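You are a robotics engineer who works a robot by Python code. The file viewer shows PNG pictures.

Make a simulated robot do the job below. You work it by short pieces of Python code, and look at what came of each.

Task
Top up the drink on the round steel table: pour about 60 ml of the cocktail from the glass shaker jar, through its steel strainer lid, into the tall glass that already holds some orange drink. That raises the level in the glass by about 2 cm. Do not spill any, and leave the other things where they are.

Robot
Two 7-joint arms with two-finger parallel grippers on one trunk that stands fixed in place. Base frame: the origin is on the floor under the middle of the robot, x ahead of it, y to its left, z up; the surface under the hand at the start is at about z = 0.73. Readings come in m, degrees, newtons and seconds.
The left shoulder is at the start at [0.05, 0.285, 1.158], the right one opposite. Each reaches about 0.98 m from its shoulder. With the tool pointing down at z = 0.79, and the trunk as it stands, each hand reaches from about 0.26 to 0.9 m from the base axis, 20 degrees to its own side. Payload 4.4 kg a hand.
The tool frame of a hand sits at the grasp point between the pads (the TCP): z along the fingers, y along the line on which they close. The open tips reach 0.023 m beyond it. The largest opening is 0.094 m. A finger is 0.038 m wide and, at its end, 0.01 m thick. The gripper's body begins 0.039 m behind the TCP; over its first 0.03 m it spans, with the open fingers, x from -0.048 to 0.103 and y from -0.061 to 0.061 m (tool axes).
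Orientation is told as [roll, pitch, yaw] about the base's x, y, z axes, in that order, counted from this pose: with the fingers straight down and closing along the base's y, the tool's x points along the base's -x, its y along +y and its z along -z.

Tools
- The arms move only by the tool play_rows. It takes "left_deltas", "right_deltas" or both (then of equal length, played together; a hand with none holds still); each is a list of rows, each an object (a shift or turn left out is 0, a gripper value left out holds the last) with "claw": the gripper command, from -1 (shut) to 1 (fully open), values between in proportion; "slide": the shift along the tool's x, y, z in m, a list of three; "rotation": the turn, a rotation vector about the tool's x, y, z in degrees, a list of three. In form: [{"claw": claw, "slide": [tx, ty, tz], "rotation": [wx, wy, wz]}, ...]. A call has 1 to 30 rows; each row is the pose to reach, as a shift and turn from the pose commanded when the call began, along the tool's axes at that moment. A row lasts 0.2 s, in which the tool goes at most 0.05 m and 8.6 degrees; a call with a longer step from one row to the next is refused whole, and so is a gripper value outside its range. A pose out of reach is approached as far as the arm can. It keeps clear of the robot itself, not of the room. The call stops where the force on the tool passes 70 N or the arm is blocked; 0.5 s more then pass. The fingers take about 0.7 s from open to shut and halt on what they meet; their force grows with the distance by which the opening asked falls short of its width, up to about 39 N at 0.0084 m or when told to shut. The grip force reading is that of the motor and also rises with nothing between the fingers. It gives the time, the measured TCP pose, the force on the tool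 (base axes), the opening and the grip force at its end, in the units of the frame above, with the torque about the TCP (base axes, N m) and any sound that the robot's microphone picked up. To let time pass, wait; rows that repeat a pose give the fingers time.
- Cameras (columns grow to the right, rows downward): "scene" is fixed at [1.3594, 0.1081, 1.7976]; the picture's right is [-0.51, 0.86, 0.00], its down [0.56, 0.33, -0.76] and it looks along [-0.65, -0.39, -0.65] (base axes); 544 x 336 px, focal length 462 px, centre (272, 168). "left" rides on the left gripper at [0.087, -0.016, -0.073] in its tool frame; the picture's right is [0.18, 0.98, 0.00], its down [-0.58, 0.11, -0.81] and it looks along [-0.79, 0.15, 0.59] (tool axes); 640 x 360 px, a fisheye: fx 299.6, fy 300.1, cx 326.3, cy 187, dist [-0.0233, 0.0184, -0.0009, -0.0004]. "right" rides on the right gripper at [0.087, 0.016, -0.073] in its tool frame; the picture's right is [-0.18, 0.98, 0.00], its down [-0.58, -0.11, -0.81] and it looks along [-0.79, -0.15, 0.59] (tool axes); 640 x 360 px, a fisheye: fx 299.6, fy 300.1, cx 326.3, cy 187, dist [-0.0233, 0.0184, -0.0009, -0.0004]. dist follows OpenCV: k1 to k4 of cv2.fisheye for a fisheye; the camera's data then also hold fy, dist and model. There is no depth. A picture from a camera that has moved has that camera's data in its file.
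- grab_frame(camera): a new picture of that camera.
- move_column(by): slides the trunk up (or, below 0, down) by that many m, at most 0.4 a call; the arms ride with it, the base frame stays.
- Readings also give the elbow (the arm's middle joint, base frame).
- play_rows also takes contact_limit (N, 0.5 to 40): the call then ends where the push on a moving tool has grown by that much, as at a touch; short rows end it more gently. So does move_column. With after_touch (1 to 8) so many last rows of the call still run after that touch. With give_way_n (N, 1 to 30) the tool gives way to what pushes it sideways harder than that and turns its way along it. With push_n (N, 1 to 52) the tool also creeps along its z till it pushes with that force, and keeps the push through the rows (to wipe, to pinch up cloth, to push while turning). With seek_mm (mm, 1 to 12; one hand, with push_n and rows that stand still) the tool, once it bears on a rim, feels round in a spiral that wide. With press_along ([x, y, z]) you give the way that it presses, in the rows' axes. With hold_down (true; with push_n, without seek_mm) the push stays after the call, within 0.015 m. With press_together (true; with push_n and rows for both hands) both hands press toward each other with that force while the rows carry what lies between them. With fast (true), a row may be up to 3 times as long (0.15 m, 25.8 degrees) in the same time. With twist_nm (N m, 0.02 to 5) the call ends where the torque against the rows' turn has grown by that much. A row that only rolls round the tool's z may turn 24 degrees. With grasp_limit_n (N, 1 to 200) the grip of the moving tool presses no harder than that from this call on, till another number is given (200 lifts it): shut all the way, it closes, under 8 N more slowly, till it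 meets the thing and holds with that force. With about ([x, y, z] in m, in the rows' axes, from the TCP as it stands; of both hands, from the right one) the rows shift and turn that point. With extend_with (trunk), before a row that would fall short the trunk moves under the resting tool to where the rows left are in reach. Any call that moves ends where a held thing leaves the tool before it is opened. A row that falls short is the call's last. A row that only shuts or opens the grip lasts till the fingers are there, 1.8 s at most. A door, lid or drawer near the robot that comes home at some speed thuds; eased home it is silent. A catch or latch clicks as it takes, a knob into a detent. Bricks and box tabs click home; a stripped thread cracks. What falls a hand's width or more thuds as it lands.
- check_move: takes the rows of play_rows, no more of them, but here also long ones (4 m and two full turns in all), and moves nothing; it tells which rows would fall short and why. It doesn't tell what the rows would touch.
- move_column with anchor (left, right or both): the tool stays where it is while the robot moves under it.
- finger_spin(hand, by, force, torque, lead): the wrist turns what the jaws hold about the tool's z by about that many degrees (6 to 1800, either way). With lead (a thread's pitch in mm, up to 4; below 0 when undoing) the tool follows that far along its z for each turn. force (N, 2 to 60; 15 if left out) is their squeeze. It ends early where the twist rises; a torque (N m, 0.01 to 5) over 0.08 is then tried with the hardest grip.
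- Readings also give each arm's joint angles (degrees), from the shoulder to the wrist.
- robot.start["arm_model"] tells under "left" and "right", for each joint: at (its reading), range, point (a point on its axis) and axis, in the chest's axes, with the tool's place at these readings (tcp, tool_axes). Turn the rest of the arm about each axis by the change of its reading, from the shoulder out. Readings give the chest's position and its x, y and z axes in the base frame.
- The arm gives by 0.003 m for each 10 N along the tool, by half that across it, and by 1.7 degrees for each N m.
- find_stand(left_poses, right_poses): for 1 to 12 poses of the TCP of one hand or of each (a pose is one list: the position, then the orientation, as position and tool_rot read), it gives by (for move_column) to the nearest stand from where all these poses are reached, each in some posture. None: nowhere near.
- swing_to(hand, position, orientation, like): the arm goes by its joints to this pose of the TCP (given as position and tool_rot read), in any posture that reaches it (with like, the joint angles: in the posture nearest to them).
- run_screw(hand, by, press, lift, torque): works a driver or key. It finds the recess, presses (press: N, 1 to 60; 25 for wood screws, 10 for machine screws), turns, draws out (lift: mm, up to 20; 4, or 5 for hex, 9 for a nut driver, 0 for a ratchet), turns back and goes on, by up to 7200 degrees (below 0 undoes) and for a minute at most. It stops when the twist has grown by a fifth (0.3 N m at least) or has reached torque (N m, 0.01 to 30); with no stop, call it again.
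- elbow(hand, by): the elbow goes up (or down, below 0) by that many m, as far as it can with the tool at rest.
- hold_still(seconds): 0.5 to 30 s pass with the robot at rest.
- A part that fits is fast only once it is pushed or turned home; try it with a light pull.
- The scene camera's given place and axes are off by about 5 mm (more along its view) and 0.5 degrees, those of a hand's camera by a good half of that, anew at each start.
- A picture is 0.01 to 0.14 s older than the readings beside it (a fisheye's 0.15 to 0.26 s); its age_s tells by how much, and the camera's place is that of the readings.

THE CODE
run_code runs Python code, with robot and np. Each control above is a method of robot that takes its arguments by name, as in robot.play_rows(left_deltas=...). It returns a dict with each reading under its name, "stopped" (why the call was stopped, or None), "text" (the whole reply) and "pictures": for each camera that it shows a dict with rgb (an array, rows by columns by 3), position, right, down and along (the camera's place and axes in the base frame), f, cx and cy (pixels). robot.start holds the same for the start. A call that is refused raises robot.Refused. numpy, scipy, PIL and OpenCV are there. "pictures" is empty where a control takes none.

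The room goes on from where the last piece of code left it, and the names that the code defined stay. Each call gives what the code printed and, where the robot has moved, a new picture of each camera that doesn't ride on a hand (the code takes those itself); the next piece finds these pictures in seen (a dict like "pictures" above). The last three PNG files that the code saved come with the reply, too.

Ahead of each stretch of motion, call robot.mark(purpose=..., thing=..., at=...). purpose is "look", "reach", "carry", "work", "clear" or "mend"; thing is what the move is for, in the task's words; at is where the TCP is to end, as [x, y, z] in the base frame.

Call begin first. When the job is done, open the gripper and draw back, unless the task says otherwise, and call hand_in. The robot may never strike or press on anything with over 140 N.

Request:
begin()

```text
The code runs in /workdir/runs/start0.
time_s: 0.0
left_position: [0.5872, -0.0569, 1.2092]
left_tool_rot: [0.0, 0.0, 0.0]
left_force: [0.2, -0.4, 0.3]
left_wrist_torque: [-0.02, -0.03, 0.02]
left_gripper_width: 0.0941
left_grip_force: 0.2
left_joint angles: [98.8, 4.3, -71.5, 76.0, -85.7, 110.6, -106.1]
left_elbow: [0.4606, 0.2962, 1.2279]
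right_position: [0.349, -0.476, 1.1201]
right_tool_rot: [-0.1, -0.1, 0.0]
right_force: [0.0, 0.2, -0.3]
right_wrist_torque: [0.01, 0.01, -0.02]
right_gripper_width: 0.094
right_grip_force: 0.1
right_joint angles: [-3.6, 83.2, 29.4, 131.1, -77.7, 113.8, -138.3]
right_elbow: [0.0623, -0.7022, 1.1159]
trunk travel left (down, up): [-0.237, 0.326]
chest position: [0.0002, -0.0004, 1.1577]
chest axes: [[1.0, 0.0, 0.0], [0.0, 1.0, 0.0], [0.0, 0.0, 1.0]]
at 0 s; pictures: scene
```

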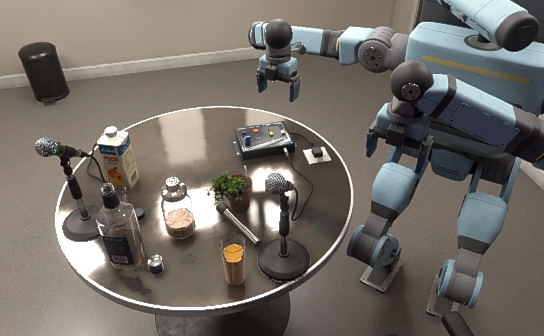

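```python
from PIL import Image
import cv2
print(robot.start.keys())
print(robot.start['arm_model'])
pics={}
for c in ['scene','left','right']:
    r=robot.grab_frame(camera=c)
    p=r['pictures'][c]; pics[c]=p
    print({k:v for k,v in p.items() if k!='rgb'})
    im=Image.fromarray(p['rgb'])
    im.resize((im.width*3,im.height*3) if c=='scene' else (im.width*2,im.height*2),Image.LANCZOS).save(c+'.png')
print(r['text'])
```

```text
dict_keys(['stopped', 'text', 'time_s', 'left_position', 'left_tool_rot', 'left_force', 'left_wrist_torque', 'left_gripper_width', 'left_grip_force', 'left_joint angles', 'left_elbow', 'right_position', 'right_tool_rot', 'right_force', 'right_wrist_torque', 'right_gripper_width', 'right_grip_force', 'right_joint angles', 'right_elbow', 'trunk travel left (down, up)', 'chest position', 'chest axes', 'pictures', 'arm_model'])
{'left': {'at': [98.83, 4.3, -71.47, 75.97, -85.71, 110.65, -106.07], 'range': [[-66.0, 170.0], [-23.0, 147.0], [-147.0, 147.0], [2.0, 144.0], [-164.0, 164.0], [-115.0, 115.0], [-172.0, 172.0]], 'point': [[0.05, 0.2094, 0.0], [0.05, 0.285, 0.0], [0.1742, 0.2945, 0.0193], [0.4643, 0.2976, 0.0708], [0.5166, 0.1886, 0.1173], [0.5872, -0.056, 0.2131], [0.5872, -0.056, 0.1581]], 'axis': [[0.0, -1.0, 0.0], [-0.1535, 0.0, 0.9881], [-0.9854, -0.075, -0.1531], [0.1691, -0.3168, -0.9333], [-0.2598, 0.8991, -0.3523], [0.9607, 0.2775, -0.0004], [0.0004, -0.0002, 1.0]], 'slides': [False, False, False, False, False, False, False], 'tcp': [0.5872, -0.056, 0.0511], 'tool_axes': [[-1.0, -0.0007, 0.0004], [-0.0007, 1.0, 0.0002], [-0.0004, 0.0002, -1.0]]}, 'right': {'at': [-3.58, 83.2, 29.36, 131.11, -77.72, 113.75, -138.3], 'range': [[-66.0, 170.0], [-23.0, 147.0], [-147.0, 147.0], [2.0, 144.0], [-164.0, 164.0], [-115.0, 115.0], [-172.0, 172.0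]], 'point': [[0.05, -0.2094, 0.0], [0.05, -0.285, 0.0], [0.0491, -0.4101, -0.0149], [0.0649, -0.7032, -0.041], [0.1641, -0.641, 0.0145], [0.3499, -0.4753, 0.124], [0.3499, -0.4753, 0.069]], 'axis': [[0.0, -1.0, 0.0], [-0.998, 0.0, 0.0625], [-0.0074, -0.993, -0.1181], [-0.4352, -0.1032, 0.8944], [0.6832, 0.6091, 0.4027], [-0.6655, 0.7464, 0.0], [0.0, 0.0, -1.0]], 'slides': [False, False, False, False, False, False, False], 'tcp': [0.3499, -0.4753, -0.038], 'tool_axes': [[-1.0, -0.0003, 0.0], [-0.0003, 1.0, 0.0], [0.0, 0.0, -1.0]]}}
{'position': array([1.3594, 0.1081, 1.7976]), 'right': array([-0.5091,  0.8607,  0.    ]), 'down': array([ 0.559 ,  0.3306, -0.7604]), 'along': array([-0.6545, -0.3871, -0.6495]), 'f': 461.6, 'cx': 272.0, 'cy': 168.0, 'age_s': 0.084}
{'position': array([ 0.4994, -0.0719,  1.2824]), 'right': array([-0.1838,  0.983 ,  0.0011]), 'down': array([0.5823, 0.108 , 0.8058]), 'along': array([ 0.792 ,  0.1488, -0.5922]), 'f': 299.6, 'cx': 326.3, 'cy': 187.0, 'fy': 300.1, 'dist': array([-0.0233,  0.0184, -0.0009, -0.0004]), 'model': 'fisheye', 'age_s': 0.19}
{'position': array([ 0.2629, -0.4595,  1.1934]), 'right': array([1.827e-01, 9.832e-01, 2.000e-04]), 'down': array([ 0.5825, -0.1084,  0.8056]), 'along': array([ 0.792 , -0.1471, -0.5924]), 'f': 299.6, 'cx': 326.3, 'cy': 187.0, 'fy': 300.1, 'dist': array([-0.0233,  0.0184, -0.0009, -0.0004]), 'model': 'fisheye', 'age_s': 0.232}
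taken
at 0 s; pictures: scene.png, left.png, right.png
```

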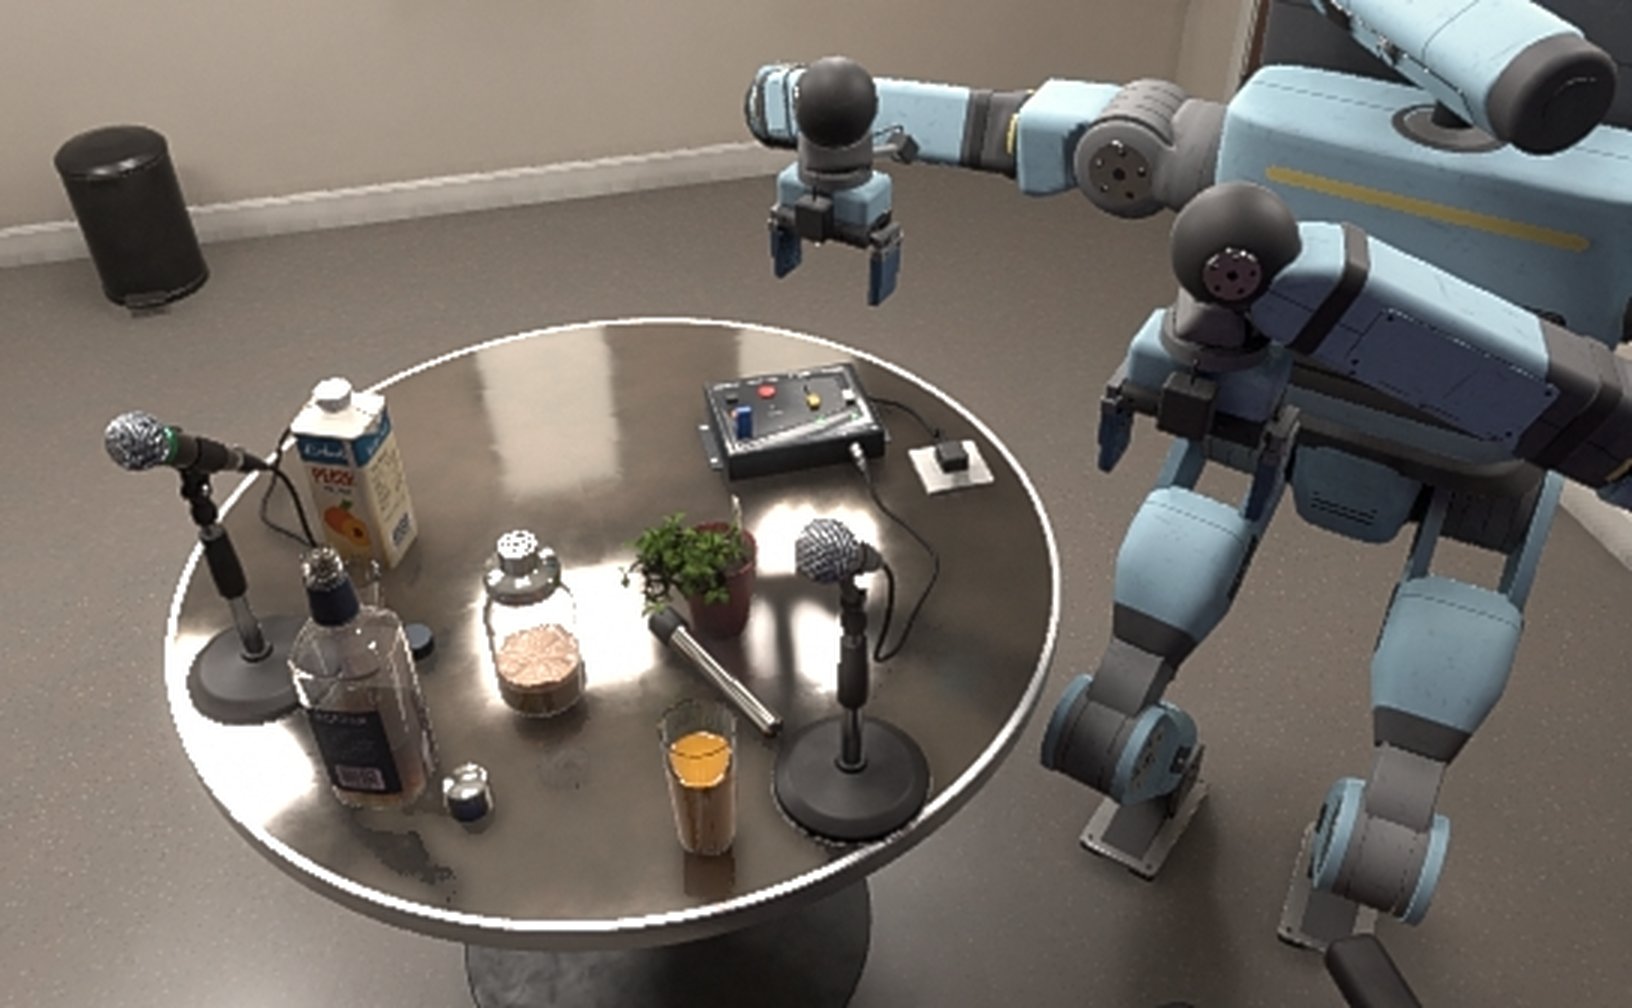

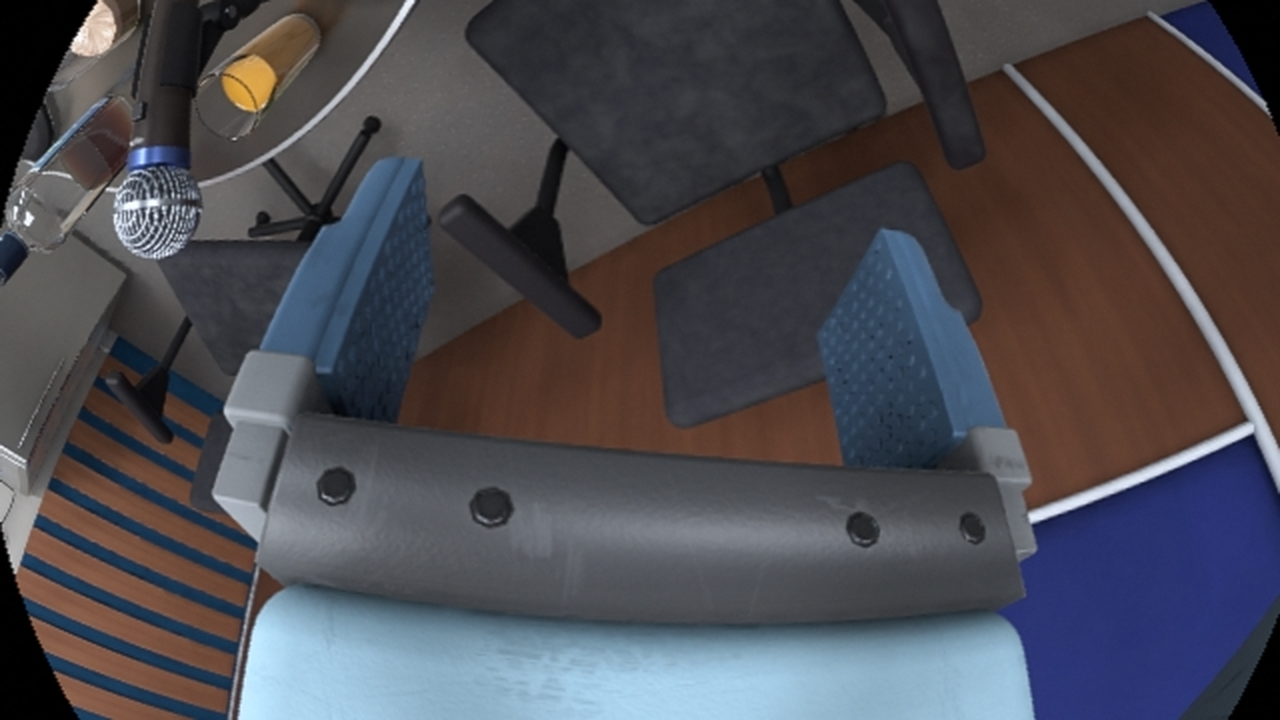

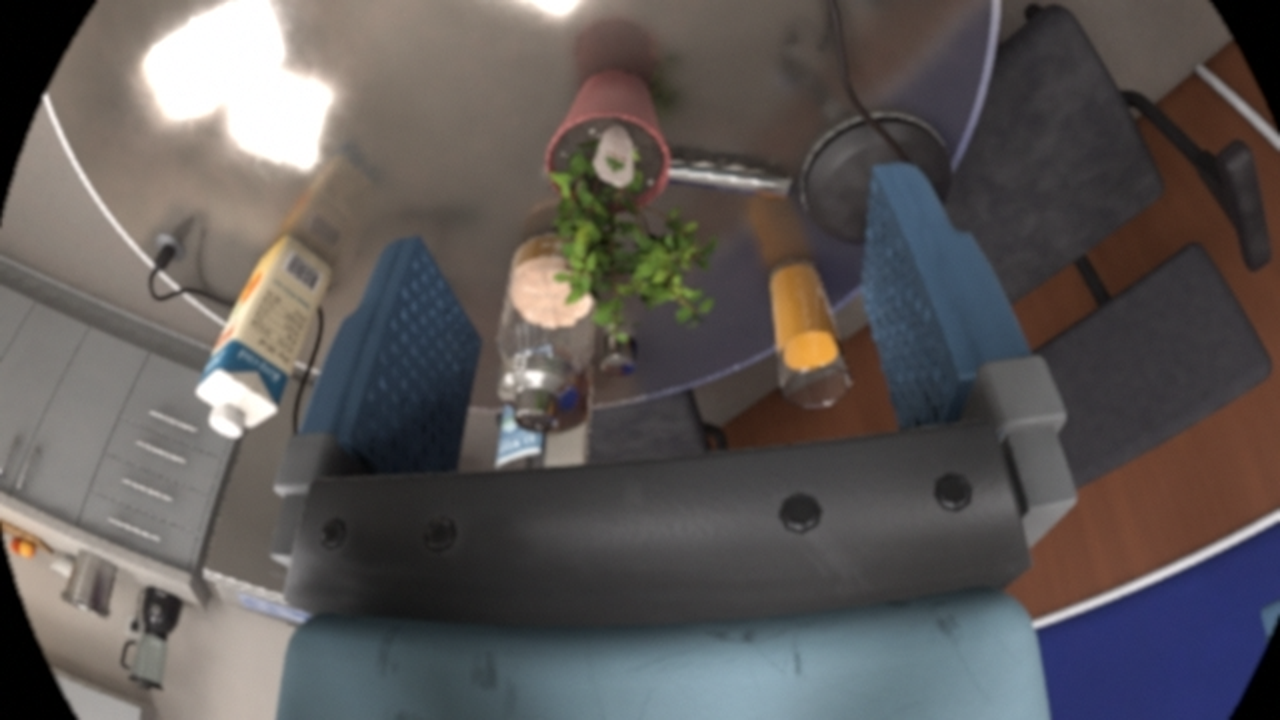

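```python
def ray(p,u,v):
    if p.get('model')=='fisheye':
        K=np.array([[p['f'],0,p['cx']],[0,p['fy'],p['cy']],[0,0,1]])
        xd=(u-p['cx'])/p['f']; yd=(v-p['cy'])/p['fy']; td=np.hypot(xd,yd); k=p['dist']; t=td
        for i in range(30):
            t=t-(t*(1+k[0]*t**2+k[1]*t**4+k[2]*t**6+k[3]*t**8)-td)/(1+3*k[0]*t**2+5*k[1]*t**4+7*k[2]*t**6+9*k[3]*t**8)
        d=np.array([xd/td*np.sin(t),yd/td*np.sin(t),np.cos(t)])
    else:
        d=np.array([(u-p['cx'])/p['f'],(v-p['cy'])/p['f'],1]); d/=np.linalg.norm(d)
    return np.array(p['position']), d[0]*np.array(p['right'])+d[1]*np.array(p['down'])+d[2]*np.array(p['along'])
def atz(p,u,v,z):
    o,d=ray(p,u,v); return o+d*(z-o[2])/d[2]
def proj(p,X):
    X=np.atleast_2d(X)-np.array(p['position'])
    x=X@p['right'];y=X@p['down'];z=X@p['along']
    if p.get('model')=='fisheye':
        r=np.hypot(x,y);t=np.arctan2(r,z);k=p['dist'];td=t*(1+k[0]*t**2+k[1]*t**4+k[2]*t**6+k[3]*t**8)
        return np.c_[p['cx']+p['f']*td*x/r,p['cy']+p['fy']*td*y/r]
    return np.c_[p['cx']+p['f']*x/z,p['cy']+p['f']*y/z]
def tri(*obs):
    A=np.zeros((3,3));b=np.zeros(3);rs=[]
    for p,u,v in obs:
        o,d=ray(p,u,v);d=d/np.linalg.norm(d);M=np.eye(3)-np.outer(d,d);A+=M;b+=M@o;rs.append((o,M))
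    X=np.linalg.solve(A,b);return X,[np.linalg.norm(M@(X-o)) for o,M in rs]
from PIL import ImageDraw
def crop(p,box,s,name,curves=[],grid=10):
    im=Image.fromarray(p['rgb']).crop(box).resize(((box[2]-box[0])*s,(box[3]-box[1])*s),Image.BICUBIC)
    d=ImageDraw.Draw(im)
    if grid:
        for u in range((box[0]//grid+1)*grid,box[2],grid):
            x=(u-box[0]+.5)*s; d.line([(x,0),(x,8)],fill='yellow'); d.text((x+2,8),str(u),fill='yellow')
        for v in range((box[1]//grid+1)*grid,box[3],grid):
            y=(v-box[1]+.5)*s; d.line([(0,y),(8,y)],fill='yellow'); d.text((10,y-4),str(v),fill='yellow')
    for c,col in curves:
        q=proj(p,c); q=(q-np.array(box[:2])+.5)*s
        for a in q: d.ellipse([a[0]-1,a[1]-1,a[0]+1,a[1]+1],fill=col)
    im.save(name)
def circ(c,r,n=np.array([0,0,1.]),N=48):
    n=np.array(n,float);n/=np.linalg.norm(n);a=np.cross(n,[1,0.1,0.03]);a/=np.linalg.norm(a);b=np.cross(n,a);t=np.linspace(0,2*np.pi,N,endpoint=False)
    return np.array(c)+r*(np.outer(np.cos(t),a)+np.outer(np.sin(t),b))
S0,L0,R0=pics['scene'],pics['left'],pics['right']
crop(S0,(140,165,270,295),8,'a.png')
crop(R0,(230,100,440,230),6,'b.png')
crop(L0,(0,0,180,140),7,'c.png')
for n,(u,v) in dict(sh=(180,228),gl=(235,277),mic=(284,260),plant=(240,203),bottle=(127,256),cap=(156,268),carton=(124,178),mic2=(84,224)).items(): print(n,atz(S0,u,v,.73))
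```

```text
sh [ 0.67408769 -0.62757     0.73      ]
gl [ 0.7391105  -0.37869197  0.73      ]
mic [ 0.6179636  -0.29016978  0.73      ]
plant [ 0.48856654 -0.52854457  0.73      ]
bottle [ 0.83799143 -0.69070995  0.73      ]
cap [ 0.8277673  -0.58914799  0.73      ]
carton [ 0.5912736  -0.94335041  0.73      ]
mic2 [ 0.81341896 -0.89586574  0.73      ]
at 0 s; pictures: a.png, b.png, c.png
```

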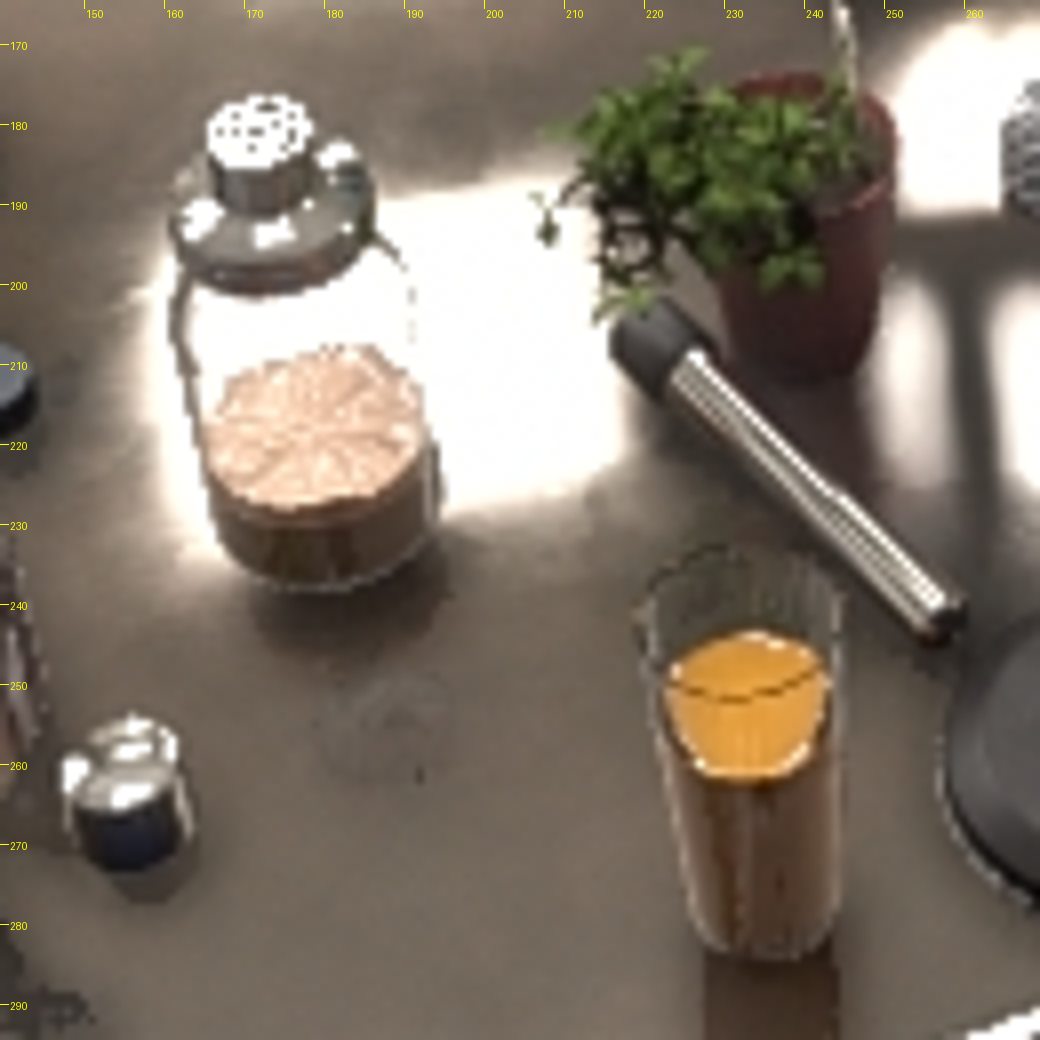

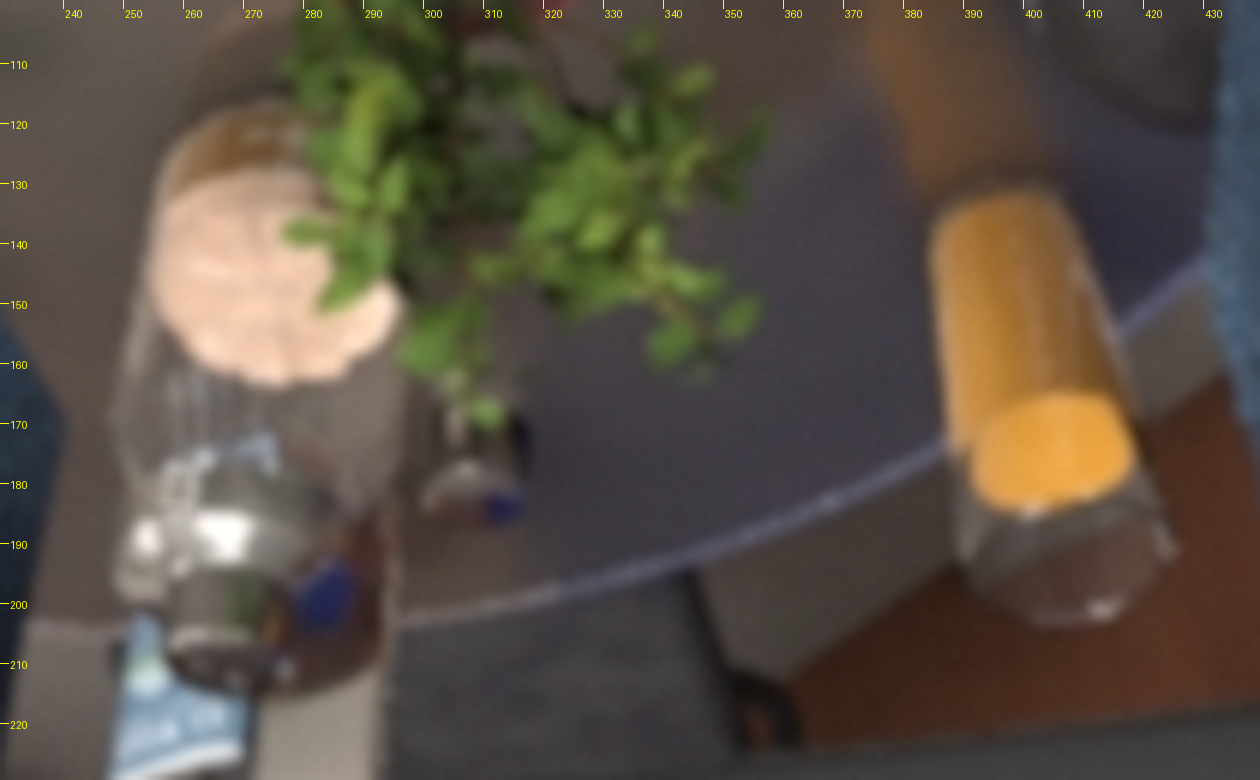

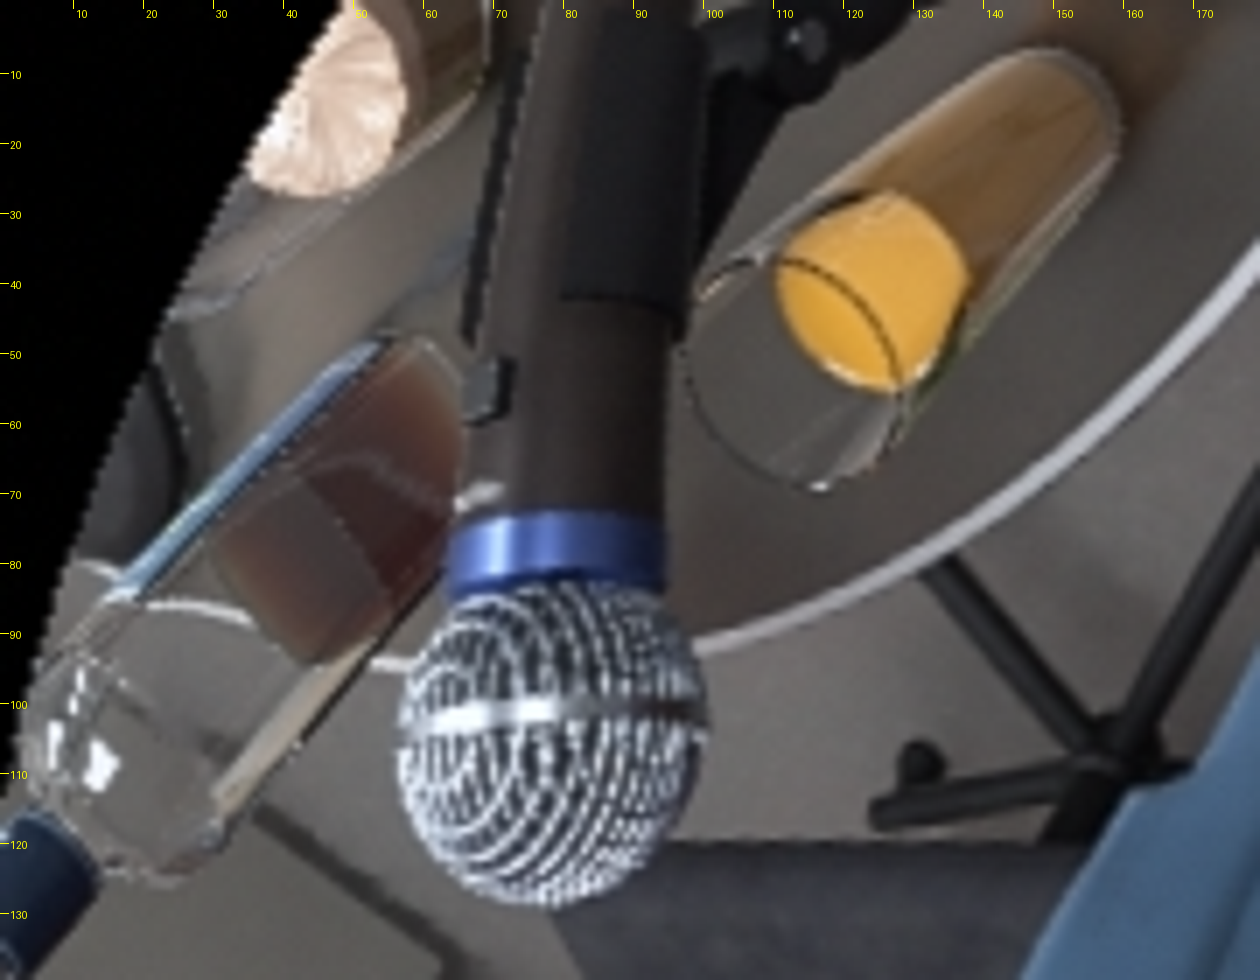

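```python
np.set_printoptions(precision=4,suppress=True)
print('glass liq',tri((S0,233.2,252.7),(L0,124,41),(R0,404.7,174.3)))
print('glass rim',tri((S0,232.2,242),(L0,112.7,52.7),(R0,407,192)))
print('sh liq',tri((S0,179,218),(R0,275.3,145.5)))
print('sh top',tri((S0,172,181),(R0,267,210)))
print('mic head',tri((S0,276,183.5),(L0,78.5,106)))
print('carton cap',tri((S0,111,131),(R0,113,212)))
print('pot rim',tri((S0,239,183),(R0,304,82)))
print('cap',tri((S0,155,260),(R0,308,184)))
print('bottle neck',tri((S0,111,205),(L0,8,122)))
crop(S0,(20,110,200,290),6,'a.png')
crop(S0,(200,110,380,290),6,'b.png')
```

```text
glass liq (array([ 0.7324, -0.389 ,  0.8318]), [np.float64(0.008097818843127791), np.float64(0.007551292926552643), np.float64(0.000687128055362061)])
glass rim (array([ 0.7323, -0.3899,  0.8738]), [np.float64(0.008013546754705156), np.float64(0.006278712608679789), np.float64(0.001988712362515131)])
sh liq (array([ 0.6677, -0.6357,  0.7688]), [np.float64(0.005178438214009311), np.float64(0.005178438214009197)])
sh top (array([ 0.6678, -0.6345,  0.9223]), [np.float64(0.004917870070672737), np.float64(0.00491787007067272)])
mic head (array([ 0.6741, -0.2905,  1.081 ]), [np.float64(0.00682587854441763), np.float64(0.0068258785444174925)])
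carton cap (array([ 0.5945, -0.9408,  0.9433]), [np.float64(0.00828732395459622), np.float64(0.008287323954596177)])
pot rim (array([ 0.4939, -0.5301,  0.8253]), [np.float64(0.005918409454338415), np.float64(0.005918409454338391)])
cap (array([ 0.8206, -0.6017,  0.7567]), [np.float64(0.007523037260085082), np.float64(0.007523037260085179)])
bottle neck (array([ 0.8345, -0.695 ,  0.9477]), [np.float64(0.010002686060961144), np.float64(0.010002686060961148)])
at 0 s; pictures: a.png, b.png
```

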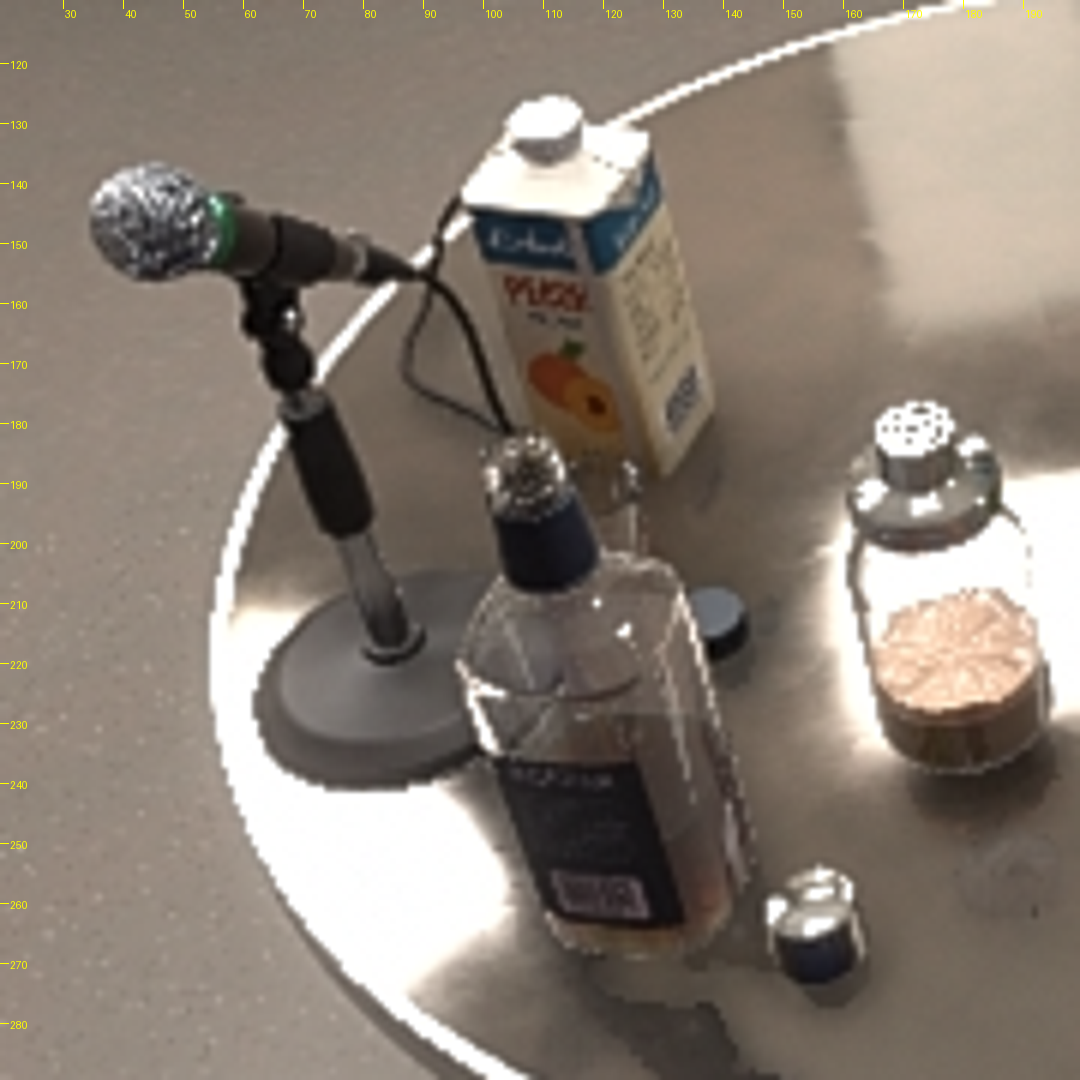

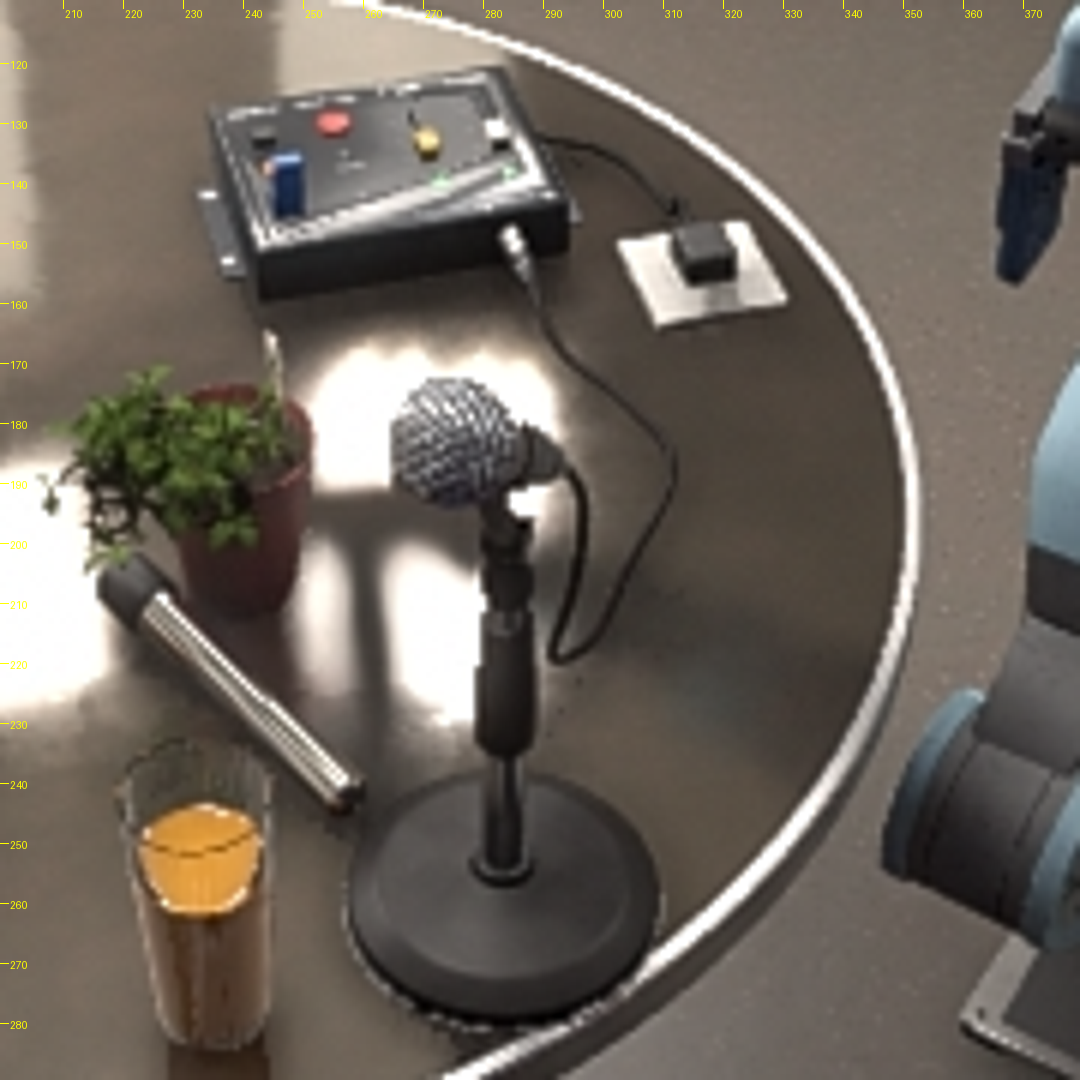

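```python
from scipy.spatial.transform import Rotation as Ro
from scipy.optimize import least_squares
def avg(c,n=8):
    ps=[robot.grab_frame(camera=c)['pictures'][c] for i in range(n)]
    p=dict(ps[0]); st=np.array([q['rgb'].astype(float) for q in ps]); p['rgb']=st.mean(0).round().astype(np.uint8); p['sd']=st.std(0).mean(); return p
S0=avg('scene');L0=avg('left');R0=avg('right');print(S0['sd'],L0['sd'],R0['sd'])
crop(S0,(245,10,325,110),10,'a.png')
crop(S0,(355,85,455,185),10,'b.png')
crop(R0,(200,0,500,240),4,'c.png',grid=20)
```

```text
0.7081589977362768 2.765612180400243 3.1372430943277223
at 0 s; pictures: a.png, b.png, c.png
```

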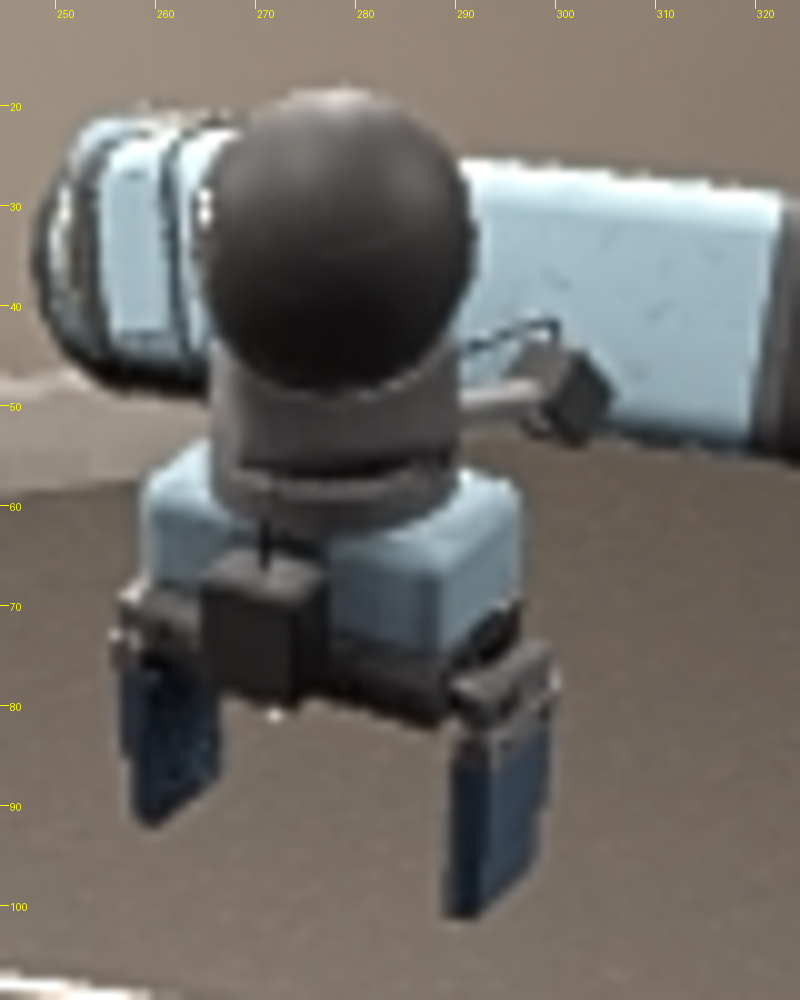

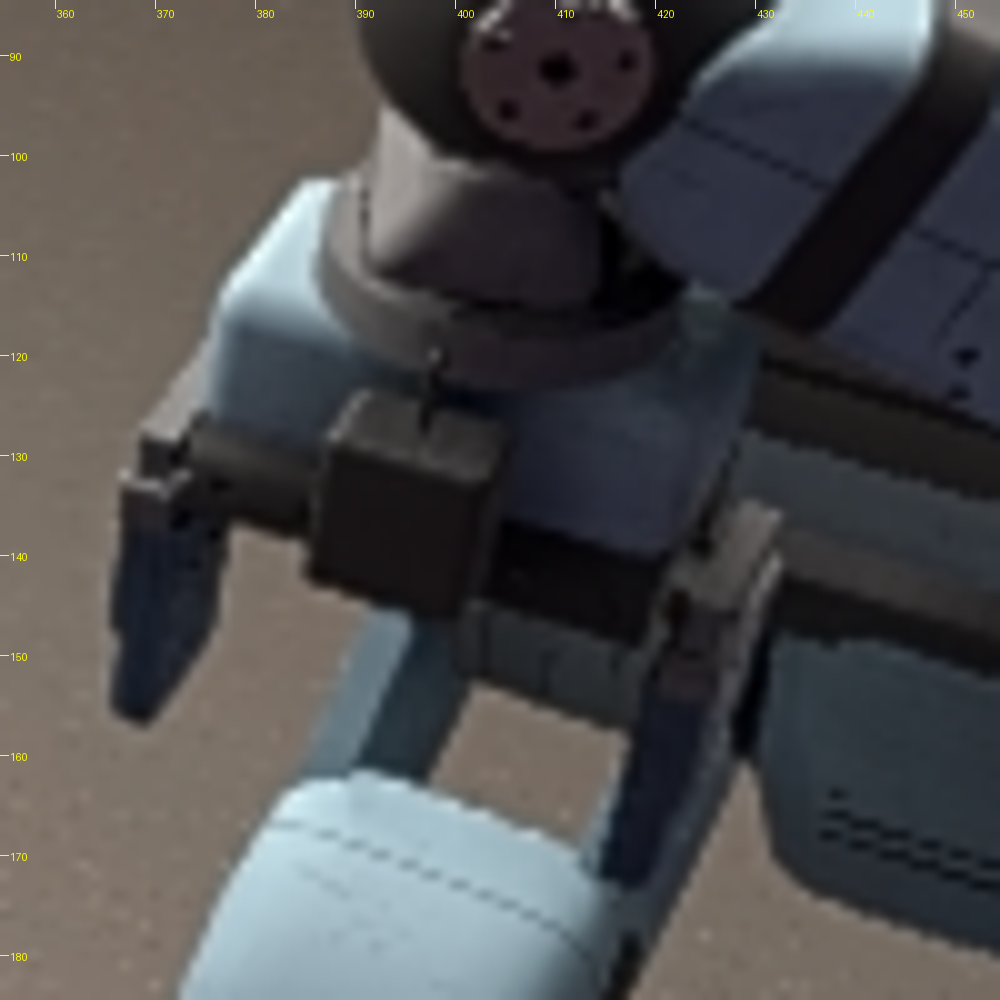

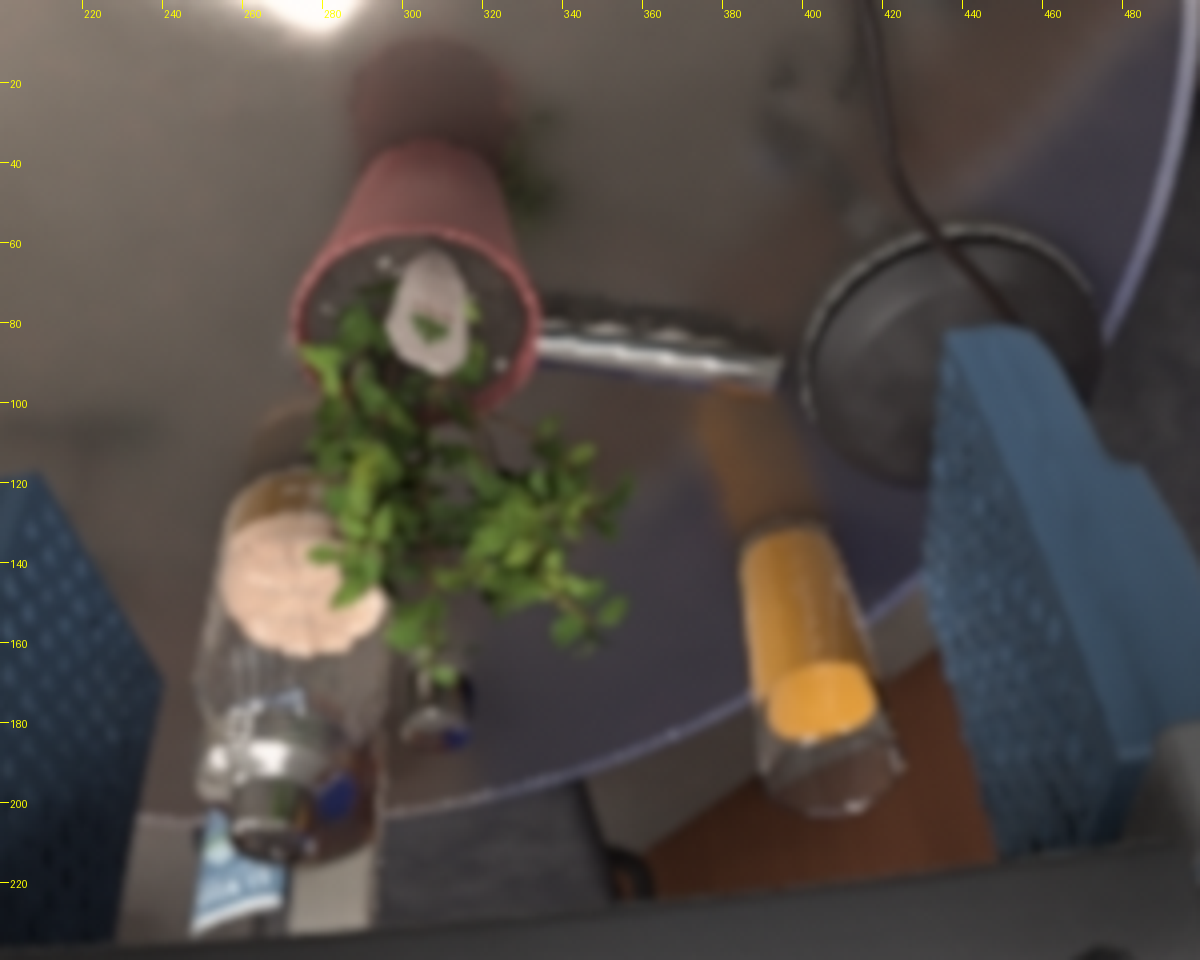

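```python
def adj(p,x):
    q=dict(p); M=np.array([p['right'],p['down'],p['along']]).T
    M2=M@Ro.from_rotvec(x[3:6]).as_matrix()
    q['position']=np.array(p['position'])+M@x[:3]; q['right'],q['down'],q['along']=M2.T; return q
known=[((0.349,-0.476,1.282),(278.3,33.5)),((0.368,-0.528,1.097),(259.7,92)),((0.368,-0.424,1.097),(290.7,101.3)),
((0.6062,-0.109,1.186),(367.7,156.6)),((0.6062,-0.005,1.186),(416.3,173.2))]
for X,uv in known: print(proj(S0,X)[0]-uv)
feats={'gliq':[(0,233.2,252.7),(1,124,41),(2,404.7,174.3)],'grim':[(0,232.2,242),(1,112.7,52.7),(2,407,192)],
'sliq':[(0,179,218),(2,275.3,145.5)],'stop':[(0,172,181),(2,267,210)],'mic':[(0,274.6,183),(1,78.3,105.5)],'cc':[(0,110,131),(2,113,212)],'pot':[(0,239,183),(2,303.5,82)]}
base=[S0,L0,R0]
X0=np.concatenate([np.zeros(18)]+[tri(*[(base[i],u,v) for i,u,v in f])[0] for f in feats.values()])
def res(x):
    cs=[adj(base[i],x[6*i:6*i+6]) for i in range(3)];r=[]
    for X,uv in known: r+=list((proj(cs[0],X)[0]-uv)/0.8)
    for j,f in enumerate(feats.values()):
        for i,u,v in f: r+=list((proj(cs[i],x[18+3*j:21+3*j])[0]-(u,v))/0.7)
    r+=list(x[:3]/[.005,.005,.008])+list(x[3:6]/np.radians(.5))
    for i in (1,2): r+=list(x[6*i:6*i+3]/.003)+list(x[6*i+3:6*i+6]/np.radians(.3))
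    return np.array(r)
s=least_squares(res,X0);print(s.cost);cal={c:s.x[6*i:6*i+6] for i,c in enumerate(['scene','left','right'])}
for c in cal: print(c,cal[c][:3],np.degrees(cal[c][3:]))
for j,k in enumerate(feats): print(k,s.x[18+3*j:21+3*j])
S1,L1,R1=[adj(base[i],s.x[6*i:6*i+6]) for i in range(3)]
G=s.x[21:23].copy();SH=s.x[27:29].copy()
cv=[(circ([*G,.73],.027),'red'),(circ([*G,s.x[20]],.029),'cyan'),(circ([*G,s.x[23]],.033),'red'),(circ([*SH,.73],.042),'red'),(circ([*SH,s.x[26]],.040),'cyan'),(circ([*SH,.85],.043),'red'),(circ([*SH,.885],.035),'lime'),(circ([*SH,s.x[29]],.017),'lime')]
crop(S1,(140,165,270,295),8,'a.png',cv)
crop(R1,(230,100,440,230),6,'b.png',cv)
crop(L1,(0,0,180,140),7,'c.png',cv)
```

```text
[-1.8967 -3.6653]
[-2.3224 -3.2332]
[-2.2278 -2.8521]
[-2.552  -1.7487]
[-2.8974 -1.9228]
2.797702179912978
scene [-0.0007  0.0013 -0.0015] [ 0.4195 -0.3021  0.3211]
left [ 0.0011 -0.0001  0.0008] [-0.039   0.1457  0.0705]
right [-0.0008  0.0002  0.0003] [-0.0593 -0.1012  0.0747]
gliq [ 0.7323 -0.3923  0.8337]
grim [ 0.7325 -0.3933  0.8753]
sliq [ 0.6664 -0.6412  0.7746]
stop [ 0.6668 -0.6397  0.9268]
mic [ 0.6752 -0.2971  1.0811]
cc [ 0.5957 -0.9513  0.9476]
pot [ 0.4926 -0.5362  0.8323]
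at 0 s; pictures: a.png, b.png, c.png
```

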